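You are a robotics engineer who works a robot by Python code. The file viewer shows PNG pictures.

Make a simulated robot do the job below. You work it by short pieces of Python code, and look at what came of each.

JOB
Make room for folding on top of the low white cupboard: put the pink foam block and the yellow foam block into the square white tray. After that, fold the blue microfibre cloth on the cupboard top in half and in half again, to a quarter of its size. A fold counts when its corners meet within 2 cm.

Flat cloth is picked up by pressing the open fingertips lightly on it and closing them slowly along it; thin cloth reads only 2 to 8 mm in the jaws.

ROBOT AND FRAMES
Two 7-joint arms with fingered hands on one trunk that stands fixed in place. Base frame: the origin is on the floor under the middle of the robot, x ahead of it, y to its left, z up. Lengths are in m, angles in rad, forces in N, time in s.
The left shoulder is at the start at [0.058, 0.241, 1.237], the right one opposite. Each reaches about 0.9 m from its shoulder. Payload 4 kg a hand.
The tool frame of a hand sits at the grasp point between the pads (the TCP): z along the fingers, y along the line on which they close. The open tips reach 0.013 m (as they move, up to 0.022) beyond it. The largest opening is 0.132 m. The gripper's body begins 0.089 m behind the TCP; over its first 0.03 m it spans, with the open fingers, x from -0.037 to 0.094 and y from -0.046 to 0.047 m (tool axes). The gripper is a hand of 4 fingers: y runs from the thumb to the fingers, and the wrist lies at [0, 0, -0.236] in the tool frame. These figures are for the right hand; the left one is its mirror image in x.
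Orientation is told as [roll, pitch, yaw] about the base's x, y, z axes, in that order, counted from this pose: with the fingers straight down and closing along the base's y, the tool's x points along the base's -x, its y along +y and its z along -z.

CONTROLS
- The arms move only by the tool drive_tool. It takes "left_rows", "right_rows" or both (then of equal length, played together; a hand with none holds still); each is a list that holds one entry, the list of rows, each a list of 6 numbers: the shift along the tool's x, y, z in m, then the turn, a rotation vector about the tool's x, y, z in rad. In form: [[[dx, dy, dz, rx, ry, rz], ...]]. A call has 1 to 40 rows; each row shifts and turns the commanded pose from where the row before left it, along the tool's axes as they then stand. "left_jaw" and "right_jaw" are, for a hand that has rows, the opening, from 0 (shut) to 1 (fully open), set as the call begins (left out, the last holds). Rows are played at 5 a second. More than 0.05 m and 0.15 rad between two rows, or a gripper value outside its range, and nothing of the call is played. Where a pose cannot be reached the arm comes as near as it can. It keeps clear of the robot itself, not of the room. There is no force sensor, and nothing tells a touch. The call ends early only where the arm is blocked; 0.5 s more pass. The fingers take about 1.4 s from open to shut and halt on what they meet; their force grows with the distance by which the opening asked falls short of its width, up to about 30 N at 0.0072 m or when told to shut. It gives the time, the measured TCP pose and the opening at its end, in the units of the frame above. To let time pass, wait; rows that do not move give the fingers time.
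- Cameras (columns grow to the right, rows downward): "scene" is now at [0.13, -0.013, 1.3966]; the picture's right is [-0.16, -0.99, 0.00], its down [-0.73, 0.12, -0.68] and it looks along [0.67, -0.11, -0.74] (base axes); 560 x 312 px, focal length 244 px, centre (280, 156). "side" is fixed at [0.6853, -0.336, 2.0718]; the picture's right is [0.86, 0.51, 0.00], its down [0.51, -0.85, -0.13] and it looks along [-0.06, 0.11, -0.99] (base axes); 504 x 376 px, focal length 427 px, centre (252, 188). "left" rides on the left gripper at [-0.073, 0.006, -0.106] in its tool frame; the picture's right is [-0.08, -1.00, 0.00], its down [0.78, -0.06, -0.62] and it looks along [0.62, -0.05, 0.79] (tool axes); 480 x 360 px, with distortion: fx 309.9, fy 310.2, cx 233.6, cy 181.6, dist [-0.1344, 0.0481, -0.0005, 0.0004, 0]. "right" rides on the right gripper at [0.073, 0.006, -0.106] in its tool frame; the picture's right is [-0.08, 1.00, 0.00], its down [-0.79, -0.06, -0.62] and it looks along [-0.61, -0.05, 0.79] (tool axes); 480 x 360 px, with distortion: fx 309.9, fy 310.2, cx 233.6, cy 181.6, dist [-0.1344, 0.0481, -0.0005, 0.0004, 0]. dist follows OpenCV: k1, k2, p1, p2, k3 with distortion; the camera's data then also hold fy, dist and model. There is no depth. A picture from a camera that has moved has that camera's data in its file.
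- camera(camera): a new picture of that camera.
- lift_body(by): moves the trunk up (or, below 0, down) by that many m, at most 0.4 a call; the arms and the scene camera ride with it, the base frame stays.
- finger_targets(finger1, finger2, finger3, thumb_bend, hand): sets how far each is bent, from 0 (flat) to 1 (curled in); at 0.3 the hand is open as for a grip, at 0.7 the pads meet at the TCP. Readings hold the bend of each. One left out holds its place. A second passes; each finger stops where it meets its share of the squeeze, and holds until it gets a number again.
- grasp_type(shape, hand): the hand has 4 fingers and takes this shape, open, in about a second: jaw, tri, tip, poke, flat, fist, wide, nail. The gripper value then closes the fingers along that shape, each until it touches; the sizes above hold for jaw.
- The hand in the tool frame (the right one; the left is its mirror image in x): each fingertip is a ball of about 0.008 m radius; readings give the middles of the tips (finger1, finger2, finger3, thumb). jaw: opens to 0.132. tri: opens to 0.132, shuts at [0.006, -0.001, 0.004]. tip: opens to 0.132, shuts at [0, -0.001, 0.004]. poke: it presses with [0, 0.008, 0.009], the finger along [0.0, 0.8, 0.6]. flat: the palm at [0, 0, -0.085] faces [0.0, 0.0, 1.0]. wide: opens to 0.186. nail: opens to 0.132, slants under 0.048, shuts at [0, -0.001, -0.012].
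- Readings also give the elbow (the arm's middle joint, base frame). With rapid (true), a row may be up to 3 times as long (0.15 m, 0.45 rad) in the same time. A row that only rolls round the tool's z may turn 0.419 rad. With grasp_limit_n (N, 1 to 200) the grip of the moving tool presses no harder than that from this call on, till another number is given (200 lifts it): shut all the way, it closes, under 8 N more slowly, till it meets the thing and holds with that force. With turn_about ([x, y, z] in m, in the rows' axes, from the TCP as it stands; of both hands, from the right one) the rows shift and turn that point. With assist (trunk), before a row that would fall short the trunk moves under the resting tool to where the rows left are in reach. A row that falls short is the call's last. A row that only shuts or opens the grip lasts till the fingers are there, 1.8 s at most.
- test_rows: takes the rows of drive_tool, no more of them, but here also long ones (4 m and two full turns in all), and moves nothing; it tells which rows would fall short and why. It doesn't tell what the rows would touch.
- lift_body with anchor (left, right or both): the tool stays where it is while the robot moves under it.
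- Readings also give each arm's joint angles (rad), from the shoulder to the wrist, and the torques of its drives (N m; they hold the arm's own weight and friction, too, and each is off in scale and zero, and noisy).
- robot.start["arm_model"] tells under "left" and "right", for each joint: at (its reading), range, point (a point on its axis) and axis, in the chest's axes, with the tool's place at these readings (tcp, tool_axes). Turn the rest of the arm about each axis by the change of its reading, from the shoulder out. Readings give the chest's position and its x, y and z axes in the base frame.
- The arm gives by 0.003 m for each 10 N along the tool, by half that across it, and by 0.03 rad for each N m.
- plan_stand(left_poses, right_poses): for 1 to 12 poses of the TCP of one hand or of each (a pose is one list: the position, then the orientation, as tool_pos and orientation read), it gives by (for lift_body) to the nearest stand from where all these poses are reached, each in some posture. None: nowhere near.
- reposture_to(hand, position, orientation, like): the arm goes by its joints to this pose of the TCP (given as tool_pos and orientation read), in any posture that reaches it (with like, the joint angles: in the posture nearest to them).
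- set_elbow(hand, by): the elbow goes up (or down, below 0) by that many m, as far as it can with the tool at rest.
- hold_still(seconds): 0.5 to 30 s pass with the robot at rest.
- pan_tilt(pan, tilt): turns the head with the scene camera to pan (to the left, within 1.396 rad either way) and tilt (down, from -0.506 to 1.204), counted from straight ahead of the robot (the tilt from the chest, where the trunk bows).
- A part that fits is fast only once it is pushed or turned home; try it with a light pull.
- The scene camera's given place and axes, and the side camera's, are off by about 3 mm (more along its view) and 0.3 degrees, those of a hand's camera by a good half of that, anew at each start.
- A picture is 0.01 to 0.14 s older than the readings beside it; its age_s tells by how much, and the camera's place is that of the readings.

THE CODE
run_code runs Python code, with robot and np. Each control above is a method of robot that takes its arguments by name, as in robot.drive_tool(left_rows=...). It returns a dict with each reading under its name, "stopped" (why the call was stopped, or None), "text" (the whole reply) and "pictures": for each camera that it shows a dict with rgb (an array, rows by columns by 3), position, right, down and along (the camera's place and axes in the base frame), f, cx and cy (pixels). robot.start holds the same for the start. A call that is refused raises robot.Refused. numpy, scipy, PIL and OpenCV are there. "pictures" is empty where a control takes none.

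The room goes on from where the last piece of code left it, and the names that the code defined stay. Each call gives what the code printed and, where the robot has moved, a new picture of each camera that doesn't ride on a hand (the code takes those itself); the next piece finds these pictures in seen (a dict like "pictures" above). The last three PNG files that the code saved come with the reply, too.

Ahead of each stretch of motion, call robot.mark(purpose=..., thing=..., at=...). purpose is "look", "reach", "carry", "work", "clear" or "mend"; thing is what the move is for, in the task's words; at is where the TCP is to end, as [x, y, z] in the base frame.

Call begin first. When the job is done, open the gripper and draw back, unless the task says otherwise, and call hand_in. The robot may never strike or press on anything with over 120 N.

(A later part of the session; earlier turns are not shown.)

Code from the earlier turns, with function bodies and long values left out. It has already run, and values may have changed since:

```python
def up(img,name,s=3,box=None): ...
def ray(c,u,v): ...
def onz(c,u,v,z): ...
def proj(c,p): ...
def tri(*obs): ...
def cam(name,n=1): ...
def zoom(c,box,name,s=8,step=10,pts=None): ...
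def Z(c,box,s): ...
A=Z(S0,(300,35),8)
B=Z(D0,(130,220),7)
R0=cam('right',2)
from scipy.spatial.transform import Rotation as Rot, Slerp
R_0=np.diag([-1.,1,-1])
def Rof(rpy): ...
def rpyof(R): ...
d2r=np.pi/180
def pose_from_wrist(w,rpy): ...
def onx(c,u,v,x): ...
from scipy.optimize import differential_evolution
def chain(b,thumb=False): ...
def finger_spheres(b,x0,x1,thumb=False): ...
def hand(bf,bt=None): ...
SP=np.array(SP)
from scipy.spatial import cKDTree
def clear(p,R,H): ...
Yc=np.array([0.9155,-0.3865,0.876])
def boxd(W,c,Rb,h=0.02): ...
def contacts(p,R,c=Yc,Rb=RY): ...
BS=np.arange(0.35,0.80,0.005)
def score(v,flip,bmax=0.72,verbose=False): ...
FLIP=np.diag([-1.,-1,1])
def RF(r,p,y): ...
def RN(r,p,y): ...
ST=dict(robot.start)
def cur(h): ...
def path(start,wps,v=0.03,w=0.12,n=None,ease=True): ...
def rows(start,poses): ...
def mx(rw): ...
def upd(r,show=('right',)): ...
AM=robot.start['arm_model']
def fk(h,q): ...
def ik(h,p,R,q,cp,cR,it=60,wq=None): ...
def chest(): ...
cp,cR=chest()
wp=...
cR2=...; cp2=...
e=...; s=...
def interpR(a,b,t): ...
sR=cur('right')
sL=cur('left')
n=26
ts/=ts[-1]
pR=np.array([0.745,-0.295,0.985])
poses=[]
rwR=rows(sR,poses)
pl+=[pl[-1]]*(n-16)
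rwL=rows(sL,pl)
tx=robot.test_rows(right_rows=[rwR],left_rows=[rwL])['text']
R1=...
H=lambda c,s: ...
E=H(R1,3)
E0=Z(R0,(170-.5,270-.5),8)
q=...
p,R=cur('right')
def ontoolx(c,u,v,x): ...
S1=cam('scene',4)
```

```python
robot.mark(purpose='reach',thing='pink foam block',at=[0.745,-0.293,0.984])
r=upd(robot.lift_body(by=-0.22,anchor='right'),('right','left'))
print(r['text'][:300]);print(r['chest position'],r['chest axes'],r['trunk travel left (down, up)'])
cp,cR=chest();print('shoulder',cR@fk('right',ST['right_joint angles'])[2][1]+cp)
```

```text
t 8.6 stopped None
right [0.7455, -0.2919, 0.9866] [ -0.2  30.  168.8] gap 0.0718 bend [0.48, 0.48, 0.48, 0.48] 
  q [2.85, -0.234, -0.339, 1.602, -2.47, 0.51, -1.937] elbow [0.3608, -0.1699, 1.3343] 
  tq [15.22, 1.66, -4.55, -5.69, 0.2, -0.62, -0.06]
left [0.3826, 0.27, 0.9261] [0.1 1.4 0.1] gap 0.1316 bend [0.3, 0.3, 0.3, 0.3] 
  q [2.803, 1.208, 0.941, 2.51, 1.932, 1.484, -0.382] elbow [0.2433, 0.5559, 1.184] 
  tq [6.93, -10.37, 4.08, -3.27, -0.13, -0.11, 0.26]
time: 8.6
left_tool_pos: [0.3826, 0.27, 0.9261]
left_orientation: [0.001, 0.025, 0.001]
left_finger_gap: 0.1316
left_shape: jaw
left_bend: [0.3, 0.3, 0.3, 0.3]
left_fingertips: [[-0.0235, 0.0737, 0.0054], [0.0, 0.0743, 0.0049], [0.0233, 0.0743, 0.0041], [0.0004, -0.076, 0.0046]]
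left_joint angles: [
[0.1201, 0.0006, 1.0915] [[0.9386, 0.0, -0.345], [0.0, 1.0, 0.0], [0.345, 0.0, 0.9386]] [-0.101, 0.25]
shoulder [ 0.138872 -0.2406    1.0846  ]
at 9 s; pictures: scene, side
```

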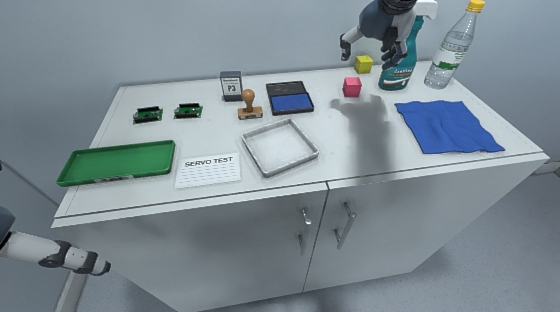

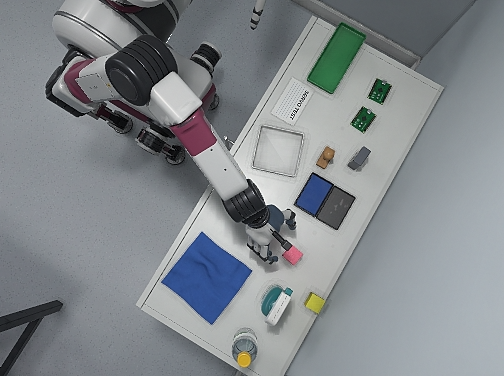

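```python
print(r['text'][-600:])
sR=cur('right')
gp=(np.array([0.799,-0.306,0.8775]),RF(0,-28,-11.5))
def test(wps,s=None):
    s=s or cur('right')
    return robot.test_rows(right_rows=[rows(s,wps)])['text']
print(test([gp]))
gy=(np.array([0.916,-0.3725,0.886]),RF(-10.5,-34.6,-6.6))
print(test([gp,gy]))
print(test([gp,(gy[0]+[0.008,0,0],gy[1])]))
for pit in (-25,-15,-5):
    print(pit,test([gp,(np.array([0.64,-0.065,0.93]),RF(0,pit,19)),(np.array([0.59,-0.08,0.88]),RF(0,pit,19))]))
for x in (0.80,0.805,0.81):
    print(x,robot.plan_stand(right_poses=[[float(a) for a in pose_from_wrist([x,-0.31,1.07],[-0.4,-0.7,0])]])['by'])
```

```text
aw
right_bend: [0.48, 0.48, 0.48, 0.48]
right_fingertips: [[0.0226, 0.0445, 0.0056], [-0.0001, 0.0438, 0.0052], [-0.0235, 0.044, 0.0048], [0.0002, -0.0454, 0.0041]]
right_joint angles: [2.85, -0.234, -0.339, 1.602, -2.47, 0.51, -1.937]
right_joint torques: [15.22, 1.66, -4.55, -5.69, 0.2, -0.62, -0.06]
right_elbow: [0.3608, -0.1699, 1.3343]
right hand out of reach, approached as far as the arm can: row 1
trunk travel left (down, up): [-0.101, 0.25]
chest position: [0.1201, 0.0006, 1.0915]
chest axes: [[0.9386, 0.0, -0.345], [0.0, 1.0, 0.0], [0.345, 0.0, 0.9386]]
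head pan, tilt: [-0.164, 0.826]
every row is in reach
right fingertips at the last pose, as now bent (base frame): [[0.813, -0.354, 0.883], [0.793, -0.35, 0.872], [0.773, -0.346, 0.861], [0.81, -0.262, 0.873]]
every row is in reach
right fingertips at the last pose, as now bent (base frame): [[0.928, -0.418, 0.901], [0.909, -0.416, 0.888], [0.891, -0.414, 0.875], [0.928, -0.329, 0.875]]
right hand would fall short: row 2 (row 2: the arm is stretched; short by 0.003 m and 0.0 rad; another posture of the arm reaches the last pose; with assist the robot looks for a place from which the rows are in reach)
right fingertips at the last pose, as now bent (base frame): [[0.936, -0.418, 0.901], [0.917, -0.416, 0.888], [0.899, -0.414, 0.875], [0.936, -0.329, 0.875]]
-25 right hand would fall short: row 2, 3 (row 2: joint 1, 5 at its end (1 is at the shoulder); short by 0.033 m and 0.052 rad; another posture of the arm reaches the last pose; with assist the robot looks for a place from which the rows are in reach)
right fingertips at the last pose, as now bent (base frame): [[0.625, -0.115, 0.884], [0.606, -0.122, 0.874], [0.586, -0.129, 0.864], [0.576, -0.037, 0.875]]
-15 right hand would fall short: row 2, 3 (row 2: the arm would meet the robot's body; short by 0.029 m and 0.052 rad; another posture of the arm reaches the last pose; with assist the robot looks for a place from which the rows are in reach)
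right fingertips at the last pose, as now bent (base frame): [[0.626, -0.115, 0.88], [0.605, -0.122, 0.874], [0.584, -0.13, 0.868], [0.575, -0.037, 0.874]]
-5 right hand would fall short: row 2, 3 (row 2: the arm would meet the robot's body; short by 0.085 m and 0.192 rad; another posture of the arm reaches the last pose; with assist the robot looks for a place from which the rows are in reach)
right fingertips at the last pose, as now bent (base frame): [[0.626, -0.115, 0.875], [0.604, -0.123, 0.873], [0.582, -0.13, 0.871], [0.574, -0.038, 0.874]]
0.8 -0.1
0.805 -0.1
0.81 -0.1
at 9 s; pictures: scene, side
```

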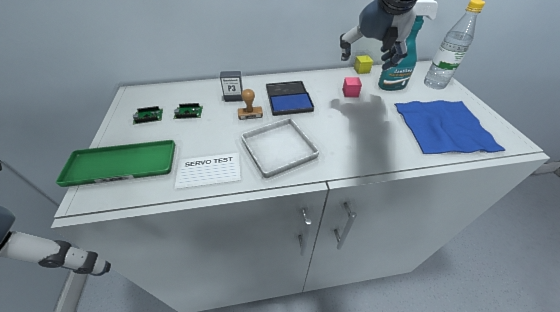

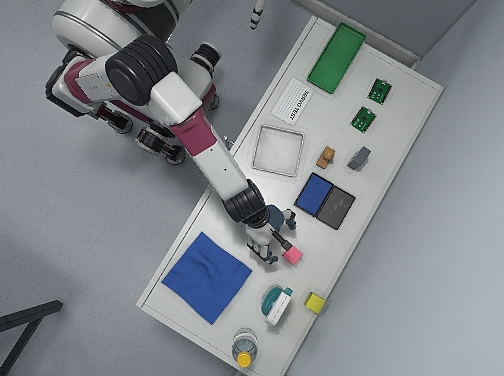

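```python
def reach_x(y,z,rpy=(-0.3,-0.7,0)):
    lo,hi=0.70,0.95
    for i in range(7):
        m=(lo+hi)/2
        if robot.plan_stand(right_poses=[[float(a) for a in pose_from_wrist([m,y,z],list(rpy))]])['by'] is None: hi=m
        else: lo=m
    return round(lo,3)
for y,z in ((-0.31,1.08),(-0.24,1.0),(-0.24,0.85),(-0.24,1.1)): print(y,z,reach_x(y,z))
def swivel(q,cp,cR):
    pts=fk('right',q)[2]@cR.T+cp;s,e,w=pts[1],pts[3],pts[5];a=(w-s)/np.linalg.norm(w-s)
    u=np.array([0,0,1.])-a[2]*a;u/=np.linalg.norm(u);o=np.cross(a,u)
    return np.degrees(np.arctan2((e-s)@o,(e-s)@u)),e
def family(p,R,cp,cR,N=60,seed=0):
    rg=np.array(AM['right']['range']);rs=np.random.RandomState(seed);out=[]
    for i in range(N):
        q,e=ik('right',p,R,rs.uniform(rg[:,0]*0.8,rg[:,1]*0.8),cp,cR,40)
        if e<1e-3: out.append((round(swivel(q,cp,cR)[0]),q.round(2),swivel(q,cp,cR)[1].round(2)))
    return sorted(out,key=lambda a:(a[1][5]>0,a[0]))
for nm,g in (('pink',gp),('tray',(np.array([0.59,-0.08,0.88]),RF(0,-15,19)))):
    print(nm)
    for a in family(*g,cp,cR,40): print('  ',a)
```

```text
-0.31 1.08 0.825
-0.24 1.0 0.837
-0.24 0.85 0.825
-0.24 1.1 0.825
pink
   (10, array([ 2.57,  0.17,  0.1 ,  1.35, -0.55, -0.43,  2.1 ]), array([ 0.43, -0.3 ,  1.26]))
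   (13, array([ 2.57,  0.2 ,  0.14,  1.35, -0.65, -0.45,  2.17]), array([ 0.43, -0.31,  1.26]))
   (25, array([ 2.54,  0.32,  0.31,  1.35, -0.98, -0.54,  2.36]), array([ 0.42, -0.34,  1.25]))
   (125, array([ 1.5 ,  0.59,  2.33,  1.35, -2.38, -1.58,  2.24]), array([ 0.42, -0.41,  0.98]))
   (-144, array([ 1.39, -0.3 , -2.57,  1.35, -0.61,  1.66, -1.87]), array([ 0.44, -0.16,  0.94]))
   (-11, array([ 2.56, -0.05, -0.19,  1.35, -2.86,  0.39, -1.64]), array([ 0.43, -0.23,  1.26]))
   (12, array([ 2.57,  0.19,  0.12,  1.35,  2.55,  0.43, -1.01]), array([ 0.43, -0.3 ,  1.26]))
   (34, array([ 2.5 ,  0.41,  0.45,  1.35,  1.98,  0.63, -0.69]), array([ 0.42, -0.37,  1.24]))
   (36, array([ 2.49,  0.43,  0.48,  1.35,  1.94,  0.65, -0.68]), array([ 0.42, -0.37,  1.23]))
   (65, array([ 2.25,  0.65,  1.01,  1.35,  1.5 ,  0.98, -0.61]), array([ 0.42, -0.43,  1.16]))
   (69, array([ 2.21,  0.67,  1.1 ,  1.35,  1.45,  1.02, -0.62]), array([ 0.42, -0.43,  1.15]))
   (72, array([ 2.17,  0.69,  1.16,  1.35,  1.41,  1.06, -0.62]), array([ 0.42, -0.44,  1.14]))
   (73, array([ 2.16,  0.69,  1.18,  1.35,  1.41,  1.06, -0.63]), array([ 0.42, -0.44,  1.14]))
   (78, array([-1.05,  2.43, -1.84,  1.35,  1.34,  1.12, -0.64]), array([ 0.42, -0.44,  1.12]))
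   (81, array([-1.09,  2.43, -1.77,  1.35,  1.3 ,  1.16, -0.65]), array([ 0.42, -0.44,  1.11]))
   (88, array([ 1.96,  0.72,  1.52,  1.35,  1.23,  1.23, -0.67]), array([ 0.42, -0.45,  1.09]))
   (90, array([ 1.93,  0.73,  1.57,  1.35,  1.2 ,  1.25, -0.68]), array([ 0.42, -0.45,  1.09]))
   (114, array([ 1.61,  0.66,  2.11,  1.35,  0.9 ,  1.49, -0.82]), array([ 0.42, -0.43,  1.01]))
   (124, array([ 1.51,  0.6 ,  2.31,  1.35,  0.78,  1.57, -0.89]), array([ 0.42, -0.41,  0.98]))
   (125, array([ 1.49,  0.58,  2.34,  1.35,  0.76,  1.58, -0.91]), array([ 0.42, -0.41,  0.98]))
tray
   (18, array([ 2.84,  0.04,  0.47,  1.96, -0.78, -0.44,  2.25]), array([ 0.37, -0.24,  1.34]))
   (24, array([ 2.8 ,  0.12,  0.54,  1.96, -0.96, -0.51,  2.39]), array([ 0.38, -0.27,  1.33]))
   (129, array([ 1.4 ,  0.39,  2.28,  1.96, -2.14, -2.01,  2.41]), array([ 0.43, -0.35,  0.94]))
   (-6, array([ 2.96, -0.26,  0.24,  1.96, -2.86,  0.34, -1.8 ]), array([ 0.33, -0.14,  1.35]))
   (16, array([ 2.85,  0.02,  0.45,  1.96,  2.41,  0.42, -0.93]), array([ 0.37, -0.23,  1.34]))
   (52, array([ 2.54,  0.41,  0.91,  1.96,  1.74,  0.9 , -0.51]), array([ 0.41, -0.36,  1.26]))
   (56, array([ 2.49,  0.44,  0.96,  1.96,  1.7 ,  0.96, -0.5 ]), array([ 0.42, -0.37,  1.24]))
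   (56, array([ 2.48,  0.45,  0.97,  1.96,  1.69,  0.97, -0.5 ]), array([ 0.42, -0.37,  1.24]))
   (69, array([ 2.31,  0.53,  1.19,  1.96,  1.57,  1.15, -0.49]), array([ 0.43, -0.39,  1.19]))
   (76, array([ 2.2 ,  0.56,  1.32,  1.96,  1.51,  1.26, -0.49]), array([ 0.44, -0.4 ,  1.16]))
   (76, array([ 2.19,  0.56,  1.33,  1.96,  1.51,  1.27, -0.49]), array([ 0.44, -0.4 ,  1.16]))
   (85, array([-1.09,  2.56, -1.65,  1.96,  1.44,  1.39, -0.5 ]), array([ 0.44, -0.4 ,  1.12]))
   (91, array([ 1.95,  0.59,  1.61,  1.96,  1.39,  1.48, -0.52]), array([ 0.44, -0.4 ,  1.09]))
   (114, array([ 1.59,  0.5 ,  2.04,  1.96,  1.17,  1.81, -0.62]), array([ 0.44, -0.38,  0.99]))
at 9 s; pictures: scene, side
```

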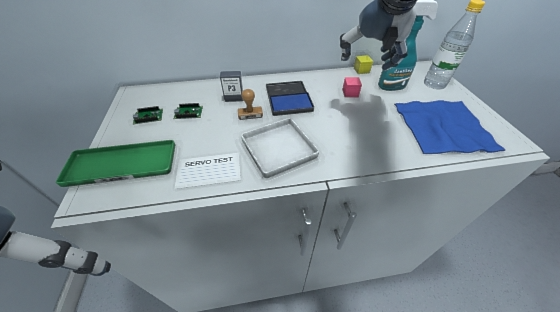

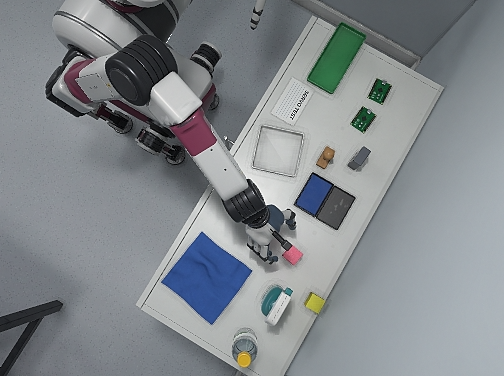

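```python
def ontool(c,pose,u,v,x):
    p,R=pose;o,d=ray(c,u,v);o=R.T@(o-p);d=R.T@d;return (o+d*(x-o[0])/d[0]).round(4)
ps0=(np.array(robot.start['right_tool_pos']),Rof(robot.start['right_orientation']))
ps1=(np.array([0.7454,-0.2925,0.9844]),Rof(np.array([-0.1,29.9,168.9])*d2r))
for x in (0.007,0.009,0.011):
    print(x,'open: t dip',ontool(R0,ps0,137/3,550/3,x),'pip',ontool(R0,ps0,115/3,735/3,x+.001),'f dip',ontool(R0,ps0,1358/3,310/3,x+0.023))
    print('   0.48: t dip',ontool(R1,ps1,295/3,545/3,x),'pip',ontool(R1,ps1,85/3,755/3,x+.001),'f dip',ontool(R1,ps1,1212/3,303/3,x+0.023),'pip',ontool(R1,ps1,1430/3,475/3,x+0.024))
S2=cam('scene',4);D2=cam('side',4)
zoom(S2,(320,0,440,110),'a.png',10);zoom(D2,(225,190,335,330),'b.png',9)
```

```text
0.007 open: t dip [ 0.007  -0.0728 -0.0158] pip [ 0.008  -0.0582 -0.0485] f dip [ 0.03    0.0735 -0.0174]
   0.48: t dip [ 0.007  -0.0511 -0.0166] pip [ 0.008  -0.0614 -0.0511] f dip [ 0.03    0.059  -0.0135] pip [ 0.031   0.061  -0.0492]
0.009 open: t dip [ 0.009  -0.0705 -0.0185] pip [ 0.01   -0.0562 -0.0503] f dip [ 0.032   0.0703 -0.0215]
   0.48: t dip [ 0.009  -0.0494 -0.0194] pip [ 0.01   -0.0594 -0.0528] f dip [ 0.032   0.0565 -0.0178] pip [ 0.033   0.0584 -0.052 ]
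0.011 open: t dip [ 0.011  -0.0681 -0.0213] pip [ 0.012  -0.0543 -0.052 ] f dip [ 0.034   0.0672 -0.0257]
   0.48: t dip [ 0.011  -0.0477 -0.0221] pip [ 0.012  -0.0573 -0.0545] f dip [ 0.034   0.0541 -0.0221] pip [ 0.035   0.0558 -0.0547]
at 9 s; pictures: a.png, b.png
```

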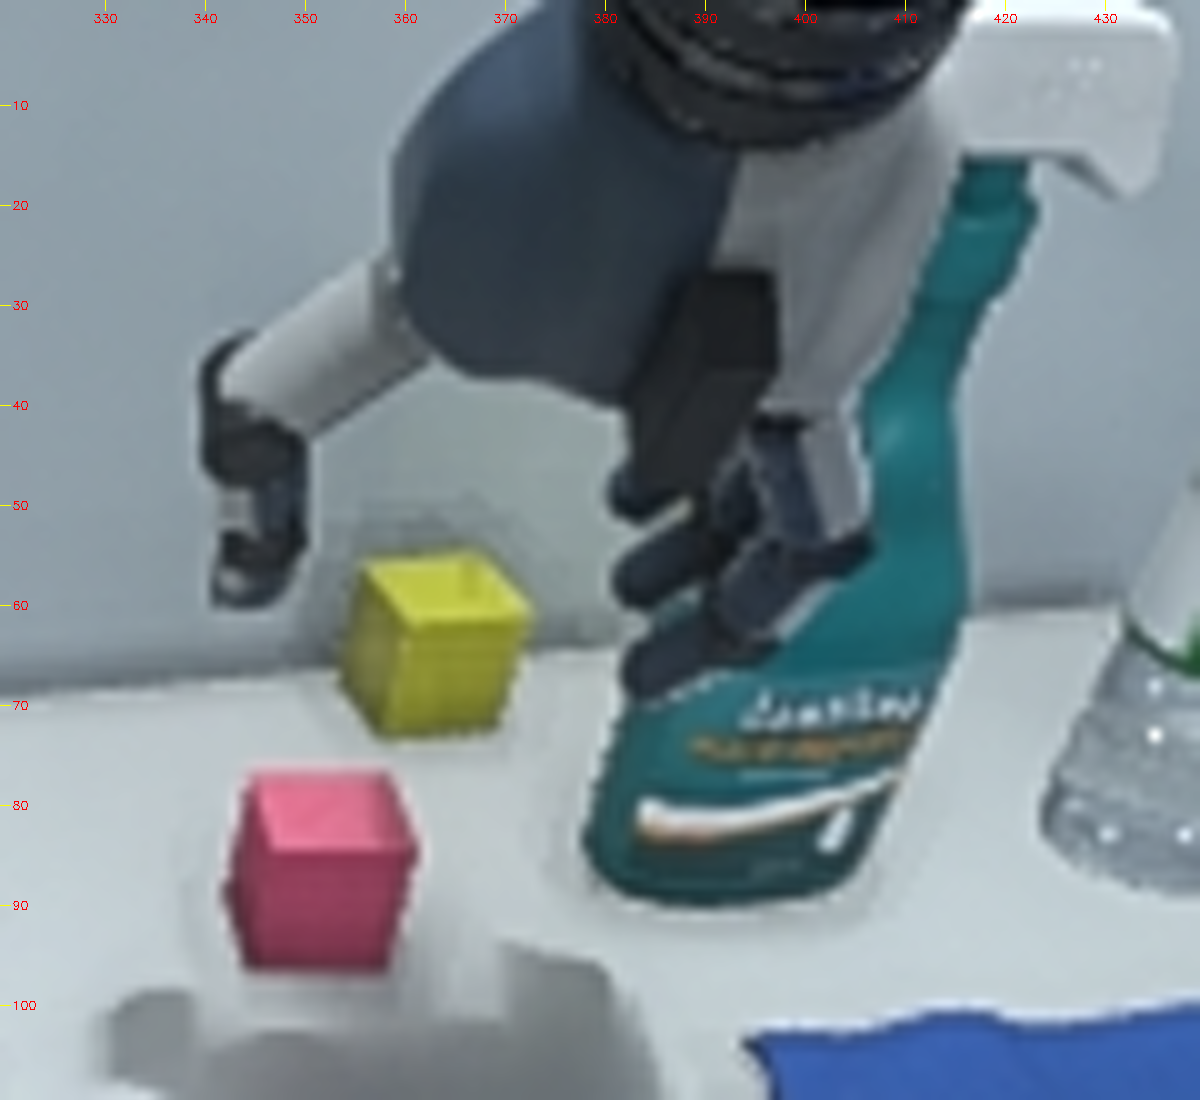

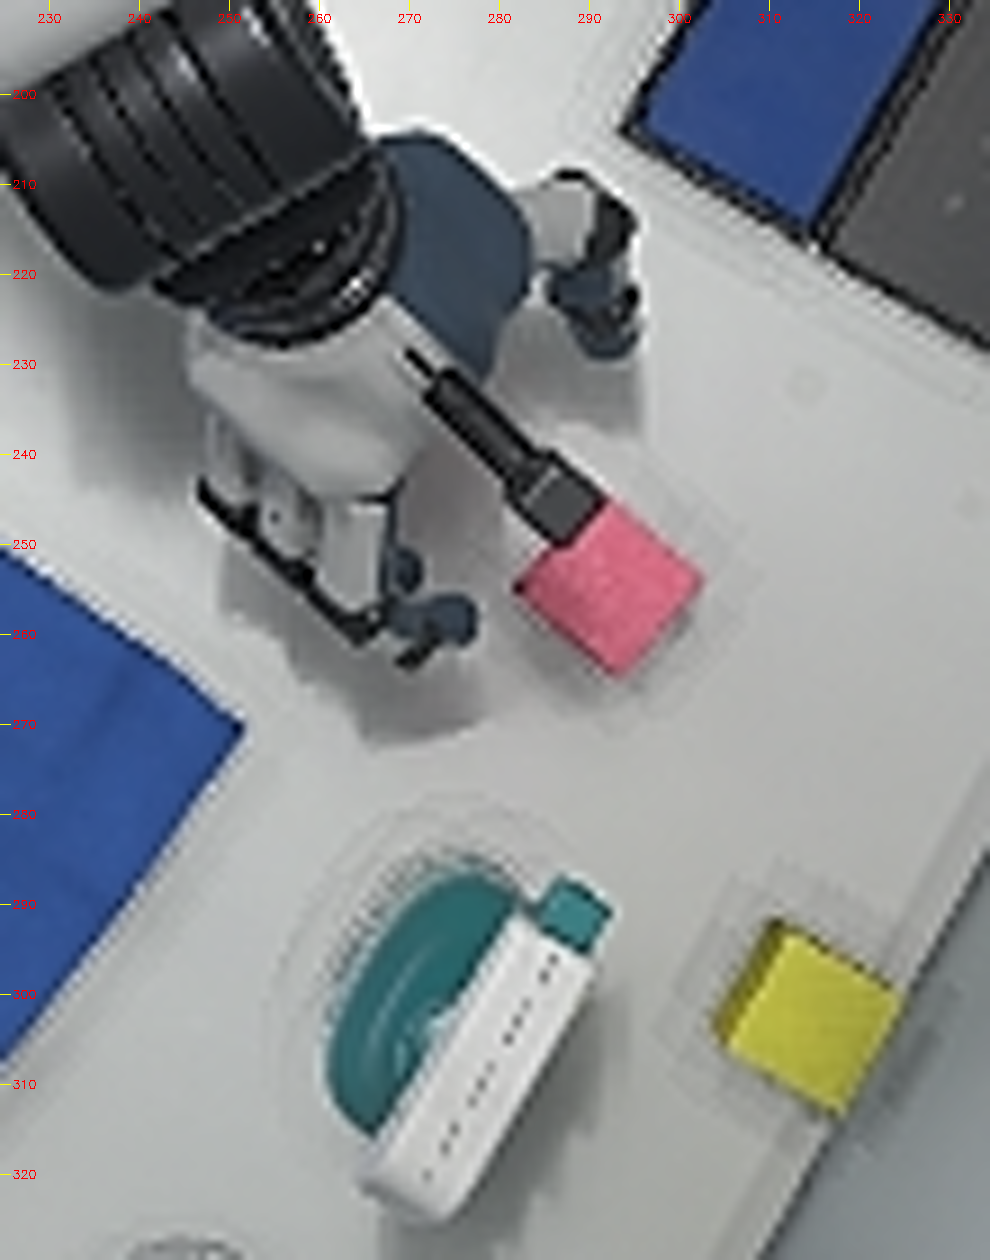

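```python
def chain(b,thumb=False):
    B_=[0.3,0.48,0.6,0.7,0.8]
    T_=np.array([[[0.031,-0.088],[0.058,-0.047],[0.073,-0.015],[0.074,0.005]],
       [[0.031,-0.088],[0.060,-0.050],[0.057,-0.014],[0.044,0.005]],
       [[0.031,-0.088],[0.054,-0.047],[0.042,-0.012],[0.0245,0.005]],
       [[0.031,-0.088],[0.047,-0.044],[0.028,-0.011],[0.008,0.005]],
       [[0.031,-0.088],[0.038,-0.042],[0.014,-0.013],[-0.007,-0.002]]])
    out=np.array([[np.interp(b,B_,T_[:,i,j]) for j in range(2)] for i in range(4)])
    if thumb: out[:,0]=-out[:,0]-0.0015
    return out
FS=[np.array([finger_spheres(b,*a) for b in BS]) for a in ((0.025,0.023),(0,0),(-0.025,-0.023),(0,0,True))]
ZT=0.855;Yc[:]=[0.915,-0.3868,0.875];SP[:,1]-=0.003*(SP[:,2]<0.96);SPT=cKDTree(SP)
WX=0.818
def score(v,flip,bmax=0.72,verbose=False):
    R=Rot.from_euler('xyz',np.array(v[:3])*d2r).as_matrix()@R_0
    if flip: R=R@FLIP
    p=Yc+np.array(v[3:6]);c=contacts(p,R)
    if c[1] is None or c[3] is None: return 1000
    bf=min(k[0] for k in c[:3] if k is not None); bt=c[3][0]
    cl=np.min([clear(p,R,hand(bf-0.05,bt-0.05)),clear(p,R,hand(bf,bt))],axis=0)
    wr=(p-0.236*R[:,2])
    L=c[1][1]-c[3][1];L/=np.linalg.norm(L)
    ang=max(np.degrees(np.arccos(np.clip(L@c[1][2],-1,1))),np.degrees(np.arccos(np.clip(-L@c[3][2],-1,1))))
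    edge=min(0.02-abs(c[k][1][a]) for k in (1,3) for a in (0,2))
    if verbose: print('rpy',np.round(v[:3],1),'p',p.round(4),'clear wall,top,spray',cl.round(4),'wrist',wr.round(3),'ang',round(ang,1),'edge',round(edge,4),'\n   ',[None if k is None else (round(float(k[0]),2),k[1].round(3)) for k in c])
    m=min(cl[0]/0.006,cl[1]/0.006,cl[2]/0.014,edge/0.009)
    return -10*m+0.5*max(0,ang-16)+2000*max(0,wr[0]-WX)+200*max(0,max(c[1][0],bt)-bmax)
for WX in (0.793,0.818):
  for flip,bm in ((0,0.70),(1,0.70),(1,0.6)):
    r=differential_evolution(score,[(-35,5),(-60,-15),(-30,15),(-0.02,0.01),(-0.005,0.03),(-0.005,0.02)],args=(flip,bm),maxiter=50,popsize=12,seed=2,polish=False)
    print(WX,flip,bm,r.fun);score(r.x,flip,bm,True)
```

```text
0.793 0 0.7 -7.1994156018535325
rpy [ -9.1 -31.2  -5.7] p [ 0.9073 -0.3655  0.886 ] clear wall,top,spray [0.0046 0.0045 0.0104] wrist [ 0.791 -0.316  1.085] ang 16.4 edge 0.0067 
    [(0.73, array([-0.02 ,  0.02 , -0.004])), (0.7, array([-0.004,  0.02 ,  0.006])), (0.7, array([0.015, 0.02 , 0.017])), (0.46, array([-0.013, -0.02 ,  0.013]))]
0.793 1 0.7 -8.36139769123804
rpy [-10.8 -34.5  -3.7] p [ 0.9182 -0.3672  0.8825] clear wall,top,spray [0.0053 0.0098 0.0123] wrist [ 0.79  -0.315  1.073] ang 16.8 edge 0.0093 
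    [(0.47, array([ 0.018, -0.02 ,  0.02 ])), (0.46, array([-0.001, -0.02 ,  0.011])), (0.46, array([-0.02 , -0.02 , -0.002])), (0.7, array([0.007, 0.02 , 0.002]))]
0.793 1 0.6 -3.224306269300927
rpy [-15.6 -33.   -0.1] p [ 0.9165 -0.3829  0.8842] clear wall,top,spray [0.0032 0.0095 0.0074] wrist [ 0.793 -0.319  1.075] ang 20.2 edge 0.0078 
    [(0.57, array([ 0.02, -0.02,  0.02])), (0.56, array([ 0.   , -0.02 ,  0.012])), (0.56, array([-0.019, -0.02 , -0.   ])), (0.6, array([ 0.007,  0.02 , -0.001]))]
0.818 0 0.7 -7.280568135278947
rpy [ -9.  -31.7  -5.4] p [ 0.9076 -0.3655  0.8859] clear wall,top,spray [0.0044 0.0044 0.0103] wrist [ 0.789 -0.317  1.084] ang 16.1 edge 0.0067 
    [(0.73, array([-0.02 ,  0.02 , -0.004])), (0.7, array([-0.004,  0.02 ,  0.006])), (0.7, array([0.016, 0.02 , 0.018])), (0.46, array([-0.013, -0.02 ,  0.013]))]
0.818 1 0.7 -8.216804589951305
rpy [ -9.5 -35.5  -6. ] p [ 0.9199 -0.3672  0.8804] clear wall,top,spray [0.0054 0.0066 0.0125] wrist [ 0.79  -0.314  1.07 ] ang 17.5 edge 0.0111 
    [(0.47, array([ 0.018, -0.02 ,  0.02 ])), (0.46, array([-0.001, -0.02 ,  0.008])), (0.45, array([-0.02 , -0.02 , -0.005])), (0.7, array([0.009, 0.02 , 0.   ]))]
0.818 1 0.6 -3.288315301078492
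rpy [-14.6 -33.4  -1.7] p [ 0.9173 -0.3829  0.8794] clear wall,top,spray [0.0033 0.0052 0.0074] wrist [ 0.793 -0.32   1.07 ] ang 20.0 edge 0.0114 
    [(0.56, array([ 0.02, -0.02,  0.02])), (0.56, array([ 0.   , -0.02 ,  0.007])), (0.56, array([-0.019, -0.02 , -0.006])), (0.6, array([ 0.009,  0.02 , -0.005]))]
at 9 s; pictures: none, as the robot has not moved
```

```python
def go(wps,jaw=None,v=0.03,w=0.12,n=None,start=None,check=True,ease=True,**kw):
    global CMD
    s=start or cur('right');ps=path(s,wps,v,w,n,ease);rw=rows(s,ps)
    if check:
        tx=robot.test_rows(right_rows=[rw])['text']
        if 'fall short' in tx: print('NOT RUN',tx);return None
    if jaw is not None: kw['right_jaw']=jaw
    r=upd(robot.drive_tool(right_rows=[rw],**kw));CMD=ps[-1]
    ex=[l for l in r['text'].split('\n') if not l.startswith(('left_','right_','time','trunk','chest','head'))]
    print('rows',mx(rw),'err',(cur('right')[0]-CMD[0]).round(4),np.degrees(Rot.from_matrix(cur('right')[1]@CMD[1].T).as_rotvec()).round(1),ex)
    return r
Rg=RF(0,-25,-11.5);Pc=np.array([0.800,-0.307,0.879])
gp=(Pc-0.005*Rg[:,2],Rg)
wps=[(gp[0]-0.04*Rg[:,2],Rg),gp]
print(np.min([clear(p,R,hand(0.48)) for p,R in path(cur('right'),wps)],0))
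robot.mark(purpose='reach',thing='pink foam block',at=list(map(float,gp[0])))
r=go(wps,v=0.022)
R2=cam('right');up(R2['rgb'],'a.png',2)
```

```text
[0.10637705 0.00627978 0.0236518 ]
t 10.5 stopped None
right [0.7976, -0.3074, 0.8829] [  0.   25.2 169. ] gap 0.0718 bend [0.48, 0.48, 0.48, 0.48] 
  q [2.517, -0.169, -0.394, 1.299, -2.473, 0.559, -1.888] elbow [0.4376, -0.1951, 1.2494] 
  tq [19.08, 1.79, -4.81, -5.49, 0.17, -0.53, -0.15]
rows (8, np.float64(0.019), np.float64(0.022)) err [-0.0003 -0.0008 -0.0006] [-0.  -0.1  0.5] ["right joints allow a turn about the tool's z of: [1.222, -1.222]"]
at 11 s; pictures: scene, side, a.png
```

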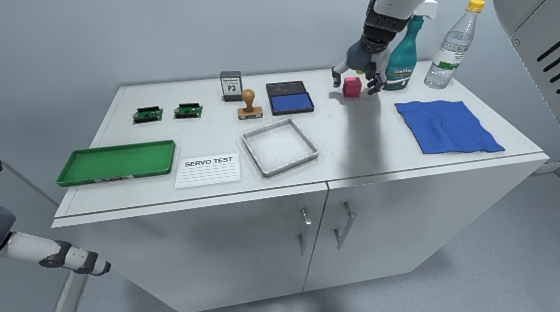

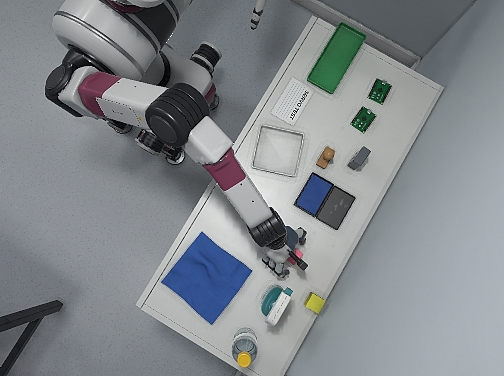

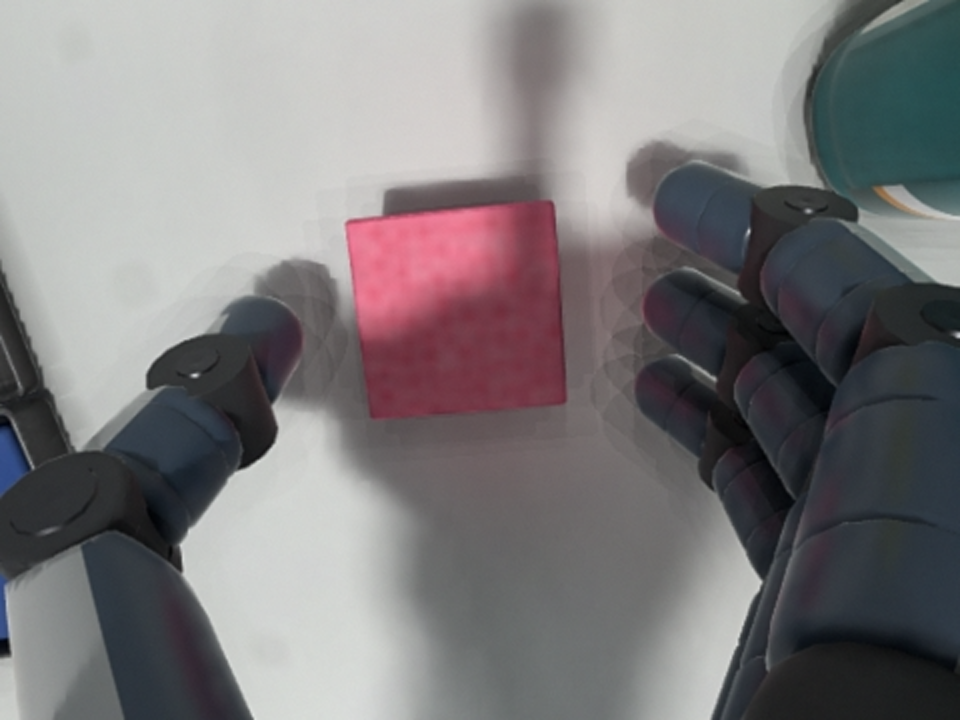

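```python
robot.mark(purpose='reach',thing='pink foam block',at=list(map(float,gp[0])))
r=upd(robot.drive_tool(right_rows=[[[0]*6]],right_jaw=0.0,grasp_limit_n=10))
print(r['right_fingertips']);print(r['text'][-400:])
R3=cam('right');up(R3['rgb'],'a.png',2)
cp,cR=chest()
def fkw(q):
    p,R,pts=fk('right',q);return cR@p+cp,cR@R,pts@cR.T+cp
q0=np.array(ST['right_joint angles']);s=cur('right')
lift=(np.array([0.77,-0.27,0.98]),Rg)
for p,R in path(s,[lift]): q0,e=ik('right',p,R,q0,cp,cR)
print(q0.round(2),e)
Tc=np.array([0.616,-0.073,0]);tu=np.array([np.cos(19*d2r),np.sin(19*d2r),0]);tv=np.array([-tu[1],tu[0],0])
for yaw,off in ((19,0.026*tu),(-71,0.026*tv)):
    Rt=Rot.from_euler('z',(yaw-168.5)*d2r).as_matrix()@Rg
    print('yaw',yaw)
    for a in family(Tc+off+[0,0,0.96],Rt,cp,cR,50):
        if 10<a[0]<100 and a[1][0]>0:
            P_=np.array([fkw(q0+(a[1]-q0)*t)[0] for t in np.linspace(0,1,21)])
            print('  ',a,'min z',P_[:,2].min().round(3),'max x',P_[:,0].max().round(3),'min y',P_[:,1].min().round(3))
```

```text
t 12.6 stopped None
right [0.7972, -0.3072, 0.8828] [  0.   25.2 169. ] gap 0.0351 bend [0.6, 0.6, 0.61, 0.59] 
  q [2.519, -0.169, -0.394, 1.3, -2.473, 0.557, -1.89] elbow [0.4376, -0.1951, 1.2494] 
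  tq [18.43, 1.28, -4.96, -5.64, 0.11, -0.48, -0.09]
[[0.0231, 0.0242, 0.0051], [-0.0001, 0.025, 0.0048], [-0.0234, 0.0242, 0.0046], [-0.0003, -0.0278, 0.003]]
.394, 1.3, -2.473, 0.557, -1.89]
right_joint torques: [18.43, 1.28, -4.96, -5.64, 0.11, -0.48, -0.09]
right_elbow: [0.4376, -0.1951, 1.2494]
right joints allow a turn about the tool's z of: [1.222, -1.222]
trunk travel left (down, up): [-0.101, 0.25]
chest position: [0.1199, 0.0006, 1.0916]
chest axes: [[0.9387, 0.0, -0.3448], [0.0, 1.0, 0.0], [0.3448, 0.0, 0.9387]]
head pan, tilt: [-0.164, 0.826]
[ 2.73 -0.29 -0.41  1.4  -2.49  0.7  -1.82] 9.537674474718248e-05
yaw 19
   (20, array([ 2.4 , -0.18,  0.48,  0.73, -0.3 , -1.79, -1.44]), array([ 0.45, -0.16,  1.21])) min z 0.946 max x 0.929 min y -0.27
   (20, array([ 2.4 , -0.18,  0.48,  0.73, -0.3 , -1.79, -1.44]), array([ 0.45, -0.16,  1.21])) min z 0.946 max x 0.929 min y -0.27
   (40, array([ 2.33, -0.08,  0.81,  0.73, -0.6 , -1.84, -1.31]), array([ 0.46, -0.19,  1.2 ])) min z 0.941 max x 0.928 min y -0.27
   (41, array([ 2.32, -0.08,  0.82,  0.73, -0.61, -1.85, -1.31]), array([ 0.46, -0.19,  1.2 ])) min z 0.938 max x 0.927 min y -0.27
   (47, array([ 2.3 , -0.06,  0.91,  0.73, -0.69, -1.87, -1.28]), array([ 0.46, -0.2 ,  1.19])) min z 0.938 max x 0.926 min y -0.27
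   (60, array([ 2.23, -0.02,  1.13,  0.73, -0.89, -1.93, -1.21]), array([ 0.47, -0.21,  1.18])) min z 0.933 max x 0.922 min y -0.27
   (19, array([ 2.4 , -0.19,  0.46,  0.73,  2.86,  1.78,  1.7 ]), array([ 0.45, -0.16,  1.22])) min z 0.958 max x 0.883 min y -0.279
   (27, array([ 2.38, -0.15,  0.59,  0.73,  2.75,  1.8 ,  1.75]), array([ 0.45, -0.17,  1.21])) min z 0.959 max x 0.882 min y -0.27
   (64, array([ 2.21, -0.01,  1.19,  0.73,  2.2 ,  1.95,  1.94]), array([ 0.47, -0.21,  1.17])) min z 0.954 max x 0.877 min y -0.27
   (68, array([ 2.19, -0.  ,  1.25,  0.73,  2.14,  1.97,  1.96]), array([ 0.47, -0.21,  1.17])) min z 0.954 max x 0.875 min y -0.27
yaw -71
   (12, array([ 2.8 ,  0.02,  0.3 ,  1.53,  0.27, -1.01, -0.25]), array([ 0.38, -0.24,  1.33])) min z 0.931 max x 0.863 min y -0.27
   (35, array([ 2.68,  0.26,  0.63,  1.53, -0.2 , -1.  ,  0.1 ]), array([ 0.4 , -0.31,  1.3 ])) min z 0.92 max x 0.856 min y -0.27
   (45, array([ 2.61,  0.34,  0.77,  1.53, -0.38, -1.03,  0.23]), array([ 0.41, -0.34,  1.28])) min z 0.913 max x 0.852 min y -0.27
   (52, array([ 2.54,  0.4 ,  0.88,  1.53, -0.51, -1.07,  0.32]), array([ 0.41, -0.35,  1.26])) min z 0.903 max x 0.848 min y -0.27
   (57, array([ 2.49,  0.43,  0.98,  1.53, -0.61, -1.11,  0.38]), array([ 0.42, -0.36,  1.24])) min z 0.9 max x 0.845 min y -0.27
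   (61, array([ 2.44,  0.46,  1.05,  1.53, -0.68, -1.14,  0.43]), array([ 0.42, -0.37,  1.23])) min z 0.892 max x 0.842 min y -0.27
   (96, array([ 2.  ,  0.53,  1.72,  1.53, -1.18, -1.48,  0.69]), array([ 0.45, -0.39,  1.11])) min z 0.843 max x 0.81 min y -0.27
   (48, array([ 2.58,  0.37,  0.82,  1.53,  2.7 ,  1.05, -2.87]), array([ 0.41, -0.34,  1.27])) min z 0.918 max x 0.902 min y -0.276
   (57, array([ 2.49,  0.43,  0.97,  1.53,  2.54,  1.1 , -2.77]), array([ 0.42, -0.36,  1.24])) min z 0.913 max x 0.9 min y -0.27
   (80, array([ 2.21,  0.53,  1.4 ,  1.53,  2.18,  1.31, -2.55]), array([ 0.44, -0.39,  1.17])) min z 0.906 max x 0.889 min y -0.27
at 13 s; pictures: scene, side, a.png
```

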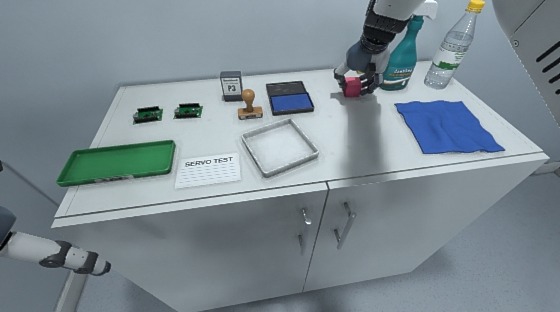

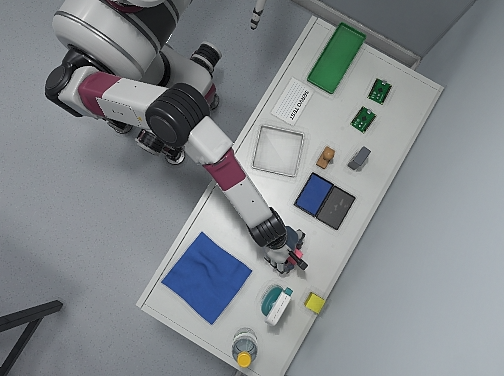

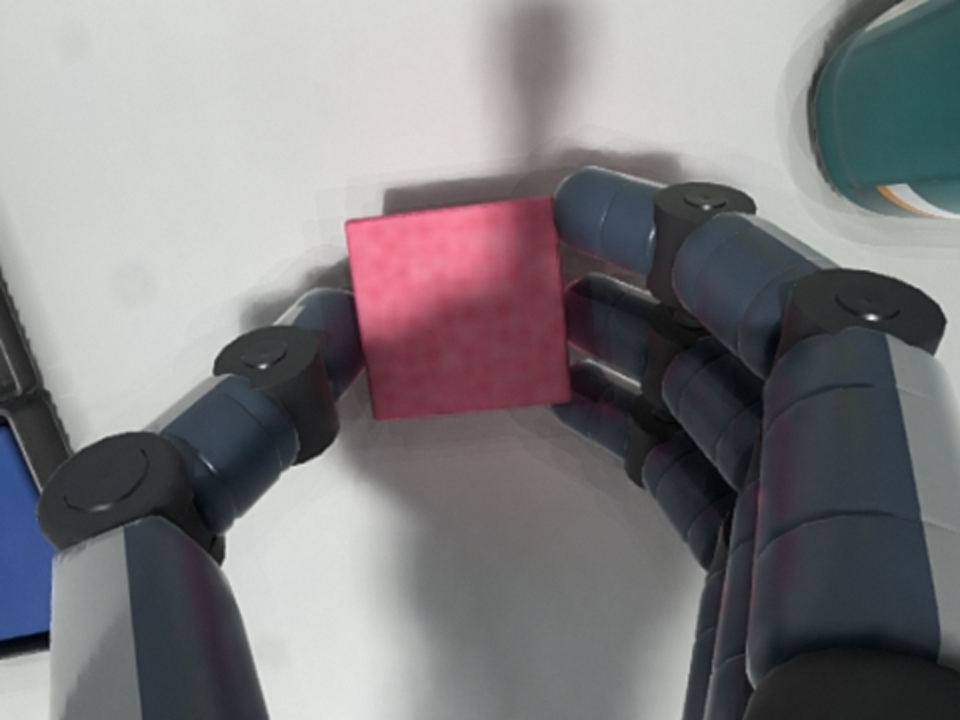

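```python
gyF=(np.array([0.918,-0.367,0.882]),RF(-10.5,-34.8,-4.5));gyN=(np.array([0.9075,-0.3655,0.886]),RN(-9,-31.3,-5.6))
for nm,g in (('F',gyF),('N',gyN)):
    print(nm)
    for a in family(*g,cp,cR,40):
        if a[1][0]>0 and a[1][5]<0: print('  ',a)
q0=np.array(ST['right_joint angles']);s=cur('right')
lift=(np.array([0.735,-0.235,1.0]),Rg)
print(test(path(s,[(s[0]+[-0.005,0.003,0.04],Rg),lift])))
for p,R in path(s,[lift]): q0,e=ik('right',p,R,q0,cp,cR)
print(q0.round(2),e)
Rt=Rot.from_euler('z',(-71-169)*d2r).as_matrix()@cur('right')[1]
pt=Tc+0.026*tv+[0,0,0.985]
q1,e=ik('right',pt,Rt,[2.65,0.28,0.68,1.53,-0.25,-1.0,0.15],cp,cR);print(q1.round(2),e,swivel(q1,cp,cR))
for t in np.linspace(0,1,11):
    p,R,pts=fkw(q0+(q1-q0)*t);print(p.round(3),R[:,2].round(2),np.round(clear(p,R,hand(0.6)),3))
```

```text
F
   (-65, array([ 2.01, -0.11, -1.13,  0.5 ,  1.12, -0.81,  1.37]), array([ 0.48, -0.23,  1.1 ]))
   (-52, array([ 2.05, -0.08, -0.9 ,  0.5 ,  0.86, -0.76,  1.42]), array([ 0.48, -0.24,  1.11]))
   (-28, array([ 2.12, -0.  , -0.49,  0.5 ,  0.35, -0.7 ,  1.55]), array([ 0.48, -0.25,  1.12]))
   (15, array([ 2.14,  0.17,  0.23,  0.5 , -0.58, -0.72,  1.83]), array([ 0.48, -0.29,  1.13]))
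   (30, array([ 2.12,  0.23,  0.49,  0.5 , -0.89, -0.77,  1.91]), array([ 0.48, -0.3 ,  1.12]))
   (128, array([ 1.75,  0.3 ,  2.28,  0.5 , -2.54, -1.16,  1.84]), array([ 0.47, -0.32,  1.05]))
N
   (-57, array([ 2.05, -0.07, -0.99,  0.46,  0.95, -0.88, -1.73]), array([ 0.48, -0.24,  1.11]))
   (-20, array([ 2.13,  0.04, -0.36,  0.46,  0.21, -0.79, -1.55]), array([ 0.48, -0.26,  1.13]))
   (-4, array([ 2.15,  0.1 , -0.09,  0.47, -0.13, -0.79, -1.46]), array([ 0.48, -0.28,  1.13]))
   (2, array([ 2.15,  0.12,  0.01,  0.47, -0.25, -0.79, -1.43]), array([ 0.48, -0.28,  1.13]))
   (36, array([ 2.11,  0.24,  0.59,  0.47, -0.93, -0.87, -1.27]), array([ 0.47, -0.31,  1.12]))
   (54, array([ 2.06,  0.3 ,  0.92,  0.47, -1.27, -0.94, -1.23]), array([ 0.47, -0.32,  1.11]))
   (56, array([ 2.05,  0.3 ,  0.95,  0.47, -1.3 , -0.95, -1.22]), array([ 0.47, -0.32,  1.11]))
   (119, array([ 1.81,  0.31,  2.09,  0.46, -2.33, -1.19, -1.29]), array([ 0.47, -0.32,  1.06]))
every row is in reach
right fingertips at the last pose, as now bent (base frame): [[0.754, -0.262, 1.005], [0.733, -0.259, 0.995], [0.713, -0.254, 0.985], [0.744, -0.207, 0.996]]
[ 2.86 -0.37 -0.36  1.54 -2.47  0.7  -1.8 ] 4.0178579828155894e-07
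[ 2.69  0.29  0.69  1.51 -0.25 -1.06  0.15] 5.043805704226985e-06 (np.float64(38.568684432345776), array([ 0.39547233, -0.31976375,  1.30033671]))
[ 0.735 -0.235  1.   ] [ 0.41 -0.08 -0.91] [0.169 0.123 0.107]
[ 0.775 -0.194  0.997] [ 0.56  0.06 -0.83] [0.148 0.111 0.123]
[ 0.806 -0.17   1.003] [ 0.68  0.12 -0.73] [0.112 0.115 0.114]
[ 0.827 -0.163  1.009] [ 0.75  0.11 -0.65] [0.09  0.12  0.117]
[ 0.835 -0.166  1.007] [ 0.78  0.05 -0.62] [0.083 0.113 0.138]
[ 0.828 -0.172  0.995] [ 0.76 -0.02 -0.65] [0.095 0.104 0.153]
[ 0.806 -0.172  0.975] [ 0.67 -0.06 -0.74] [0.113 0.09  0.149]
[ 0.769 -0.158  0.955] [ 0.52 -0.03 -0.85] [0.14  0.079 0.182]
[ 0.721 -0.13   0.944] [ 0.32  0.06 -0.94] [0.177 0.07  0.217]
[ 0.666 -0.091  0.952] [ 0.1   0.22 -0.97] [0.216 0.079 0.249]
[ 0.608 -0.048  0.985] [-0.14  0.4  -0.91] [0.253 0.108 0.258]
at 13 s; pictures: scene, side
```

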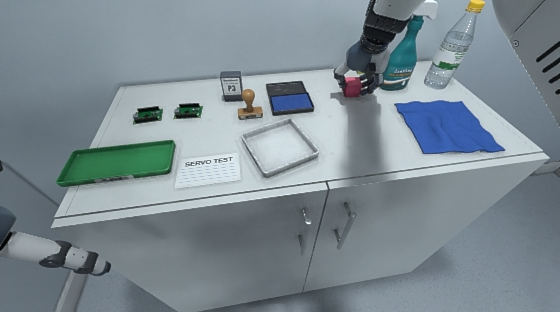

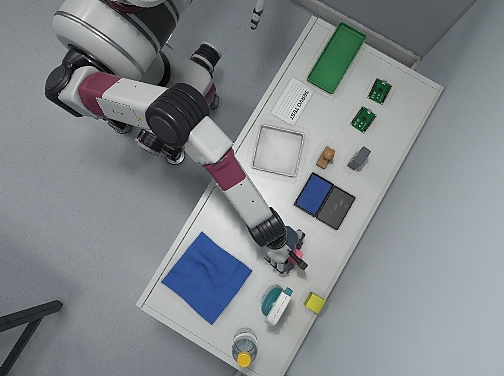

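```python
robot.mark(purpose='carry',thing='pink foam block',at=[0.608,-0.048,0.888])
s=cur('right')
r=go([(s[0]+[-0.005,0.003,0.04],Rg),(np.array([0.735,-0.24,1.0]),Rg)],v=0.03)
if r and ST['right_finger_gap']>0.03:
    pt=Tc+0.026*tv+[0,0,0.975]
    r=upd(robot.reposture_to(hand='right',position=[float(a) for a in pt],orientation=[float(a) for a in rpyof(Rt)],like=[float(a) for a in q1]))
R4=cam('right');up(R4['rgb'],'a.png',3)
```

```text
t 15.0 stopped None
right [0.7371, -0.2391, 0.9997] [  0.2  24.9 168.3] gap 0.0342 bend [0.6, 0.59, 0.62, 0.59] 
  q [2.876, -0.288, -0.265, 1.529, -2.66, 0.656, -1.672] elbow [0.3537, -0.1511, 1.3373] 
  tq [15.21, 4.11, -5.16, -6.29, 0.13, -0.4, -0.14]
rows (8, np.float64(0.028), np.float64(0.004)) err [ 0.0021  0.0009 -0.0003] [-0.1  0.2 -0.2] ["right joints allow a turn about the tool's z of: [0.0, -1.396]"]
Traceback (most recent call last):
  File "code23", line 7, in <module>
    r=upd(robot.reposture_to(hand='right',position=[float(a) for a in pt],orientation=[float(a) for a in rpyof(Rt)],like=[float(a) for a in q1]))
          ~~~~~~~~~~~~~~~~~~^^^^^^^^^^^^^^^^^^^^^^^^^^^^^^^^^^^^^^^^^^^^^^^^^^^^^^^^^^^^^^^^^^^^^^^^^^^^^^^^^^^^^^^^^^^^^^^^^^^^^^^^^^^^^^^^^^^^
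Refused: it found no way there; nothing moved
at 15 s; pictures: scene, side
```

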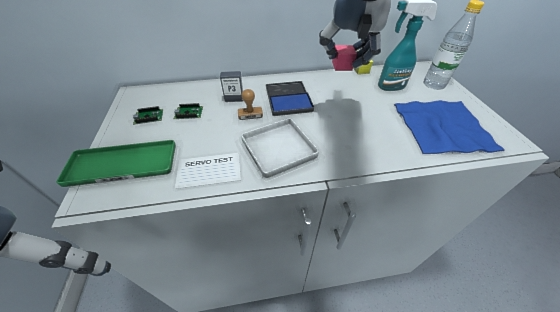

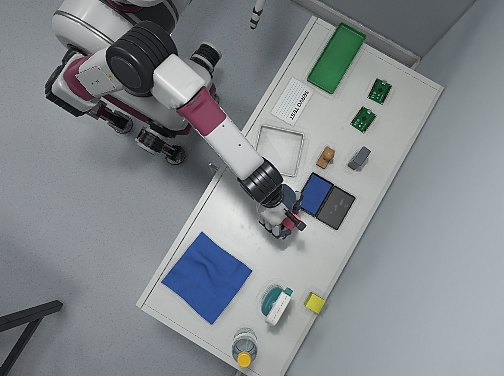

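```python
q0=np.array(ST['right_joint angles']);cp,cR=chest();s=cur('right')
def jpath(q0,q1):
    P_=np.array([fkw(q0+(q1-q0)*t)[0] for t in np.linspace(0,1,31)]);a=P_[-1]-P_[0]
    t=np.clip((P_-P_[0])@a/(a@a),0,1);dev=np.linalg.norm(P_-P_[0]-t[:,None]*a,axis=1).max()
    cl=np.min([clear(*fkw(q0+(q1-q0)*t)[:2],hand(0.6)) for t in np.linspace(0,1,15)],0)
    return 'dev',dev.round(3),'sink',(min(P_[0,2],P_[-1,2])-P_[:,2].min()).round(3),'clear',cl.round(3)
print(jpath(q0,q1))
for yaw,off in ((-71,0.026*tv),(19,0.026*tu)):
  Rt=Rot.from_euler('z',(yaw-168.3)*d2r).as_matrix()@s[1]
  for z in (0.94,0.975):
    pt=Tc+off+[0,0,z]
    print(yaw,z,robot.plan_stand(right_poses=[[float(a) for a in np.r_[pt,rpyof(Rt)]]])['by'])
    for a in family(pt,Rt,cp,cR,40):
        if 10<a[0]<90 and a[1][0]>0 and a[1][5]<0: print('   ',a,jpath(q0,a[1]))
```

```text
('dev', np.float64(0.131), 'sink', np.float64(0.034), 'clear', array([0.081, 0.077, 0.103]))
-71 0.94 0.0
    (12, array([ 2.77,  0.01,  0.3 ,  1.55,  0.28, -0.96, -0.27]), array([ 0.39, -0.24,  1.32])) ('dev', np.float64(0.118), 'sink', np.float64(0.019), 'clear', array([0.081, 0.048, 0.103]))
    (45, array([ 2.58,  0.34,  0.76,  1.55, -0.41, -0.99,  0.23]), array([ 0.41, -0.34,  1.27])) ('dev', np.float64(0.128), 'sink', np.float64(0.029), 'clear', array([0.091, 0.035, 0.103]))
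    (52, array([ 2.51,  0.4 ,  0.88,  1.55, -0.55, -1.03,  0.32]), array([ 0.42, -0.35,  1.25])) ('dev', np.float64(0.134), 'sink', np.float64(0.033), 'clear', array([0.094, 0.031, 0.103]))
    (57, array([ 2.46,  0.43,  0.96,  1.55, -0.63, -1.06,  0.38]), array([ 0.42, -0.36,  1.24])) ('dev', np.float64(0.139), 'sink', np.float64(0.036), 'clear', array([0.096, 0.026, 0.103]))
    (61, array([ 2.42,  0.46,  1.04,  1.55, -0.7 , -1.1 ,  0.43]), array([ 0.43, -0.37,  1.22])) ('dev', np.float64(0.144), 'sink', np.float64(0.04), 'clear', array([0.098, 0.027, 0.103]))
-71 0.975 0.0
    (12, array([ 2.83,  0.01,  0.3 ,  1.52,  0.27, -1.04, -0.24]), array([ 0.37, -0.24,  1.34])) ('dev', np.float64(0.128), 'sink', np.float64(0.022), 'clear', array([0.077, 0.081, 0.103]))
    (44, array([ 2.63,  0.34,  0.77,  1.52, -0.37, -1.06,  0.23]), array([ 0.4 , -0.33,  1.28])) ('dev', np.float64(0.132), 'sink', np.float64(0.035), 'clear', array([0.085, 0.064, 0.103]))
    (51, array([ 2.57,  0.39,  0.88,  1.52, -0.49, -1.09,  0.32]), array([ 0.41, -0.35,  1.27])) ('dev', np.float64(0.137), 'sink', np.float64(0.038), 'clear', array([0.087, 0.06 , 0.103]))
    (57, array([ 2.51,  0.43,  0.98,  1.52, -0.6 , -1.13,  0.39]), array([ 0.42, -0.36,  1.25])) ('dev', np.float64(0.142), 'sink', np.float64(0.042), 'clear', array([0.09 , 0.055, 0.103]))
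    (61, array([ 2.47,  0.46,  1.06,  1.52, -0.67, -1.16,  0.43]), array([ 0.42, -0.37,  1.24])) ('dev', np.float64(0.147), 'sink', np.float64(0.045), 'clear', array([0.092, 0.056, 0.103]))
19 0.94 -0.1
    (20, array([ 2.38, -0.18,  0.48,  0.77, -0.3 , -1.74, -1.43]), array([ 0.45, -0.17,  1.21])) ('dev', np.float64(0.209), 'sink', np.float64(0.009), 'clear', array([0.012, 0.05 , 0.103]))
    (41, array([ 2.3 , -0.07,  0.81,  0.77, -0.61, -1.8 , -1.3 ]), array([ 0.46, -0.19,  1.19])) ('dev', np.float64(0.219), 'sink', np.float64(0.013), 'clear', array([0.014, 0.047, 0.103]))
    (61, array([ 2.2 , -0.  ,  1.12,  0.76, -0.9 , -1.89, -1.2 ]), array([ 0.47, -0.21,  1.17])) ('dev', np.float64(0.234), 'sink', np.float64(0.015), 'clear', array([0.019, 0.048, 0.103]))
19 0.975 -0.1
    (20, array([ 2.41, -0.18,  0.49,  0.71, -0.3 , -1.82, -1.44]), array([ 0.45, -0.16,  1.22])) ('dev', np.float64(0.222), 'sink', np.float64(0.011), 'clear', array([0.009, 0.084, 0.103]))
    (27, array([ 2.39, -0.15,  0.61,  0.71, -0.4 , -1.83, -1.39]), array([ 0.45, -0.17,  1.21])) ('dev', np.float64(0.225), 'sink', np.float64(0.013), 'clear', array([0.009, 0.084, 0.103]))
    (40, array([ 2.34, -0.09,  0.81,  0.71, -0.59, -1.87, -1.32]), array([ 0.46, -0.19,  1.2 ])) ('dev', np.float64(0.23), 'sink', np.float64(0.015), 'clear', array([0.01 , 0.082, 0.103]))
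    (46, array([ 2.32, -0.07,  0.91,  0.71, -0.68, -1.89, -1.29]), array([ 0.46, -0.19,  1.2 ])) ('dev', np.float64(0.234), 'sink', np.float64(0.016), 'clear', array([0.012, 0.085, 0.103]))
    (61, array([ 2.24, -0.02,  1.14,  0.71, -0.89, -1.96, -1.22]), array([ 0.47, -0.21,  1.18])) ('dev', np.float64(0.242), 'sink', np.float64(0.017), 'clear', array([0.016, 0.08 , 0.103]))
at 15 s; pictures: scene, side
```

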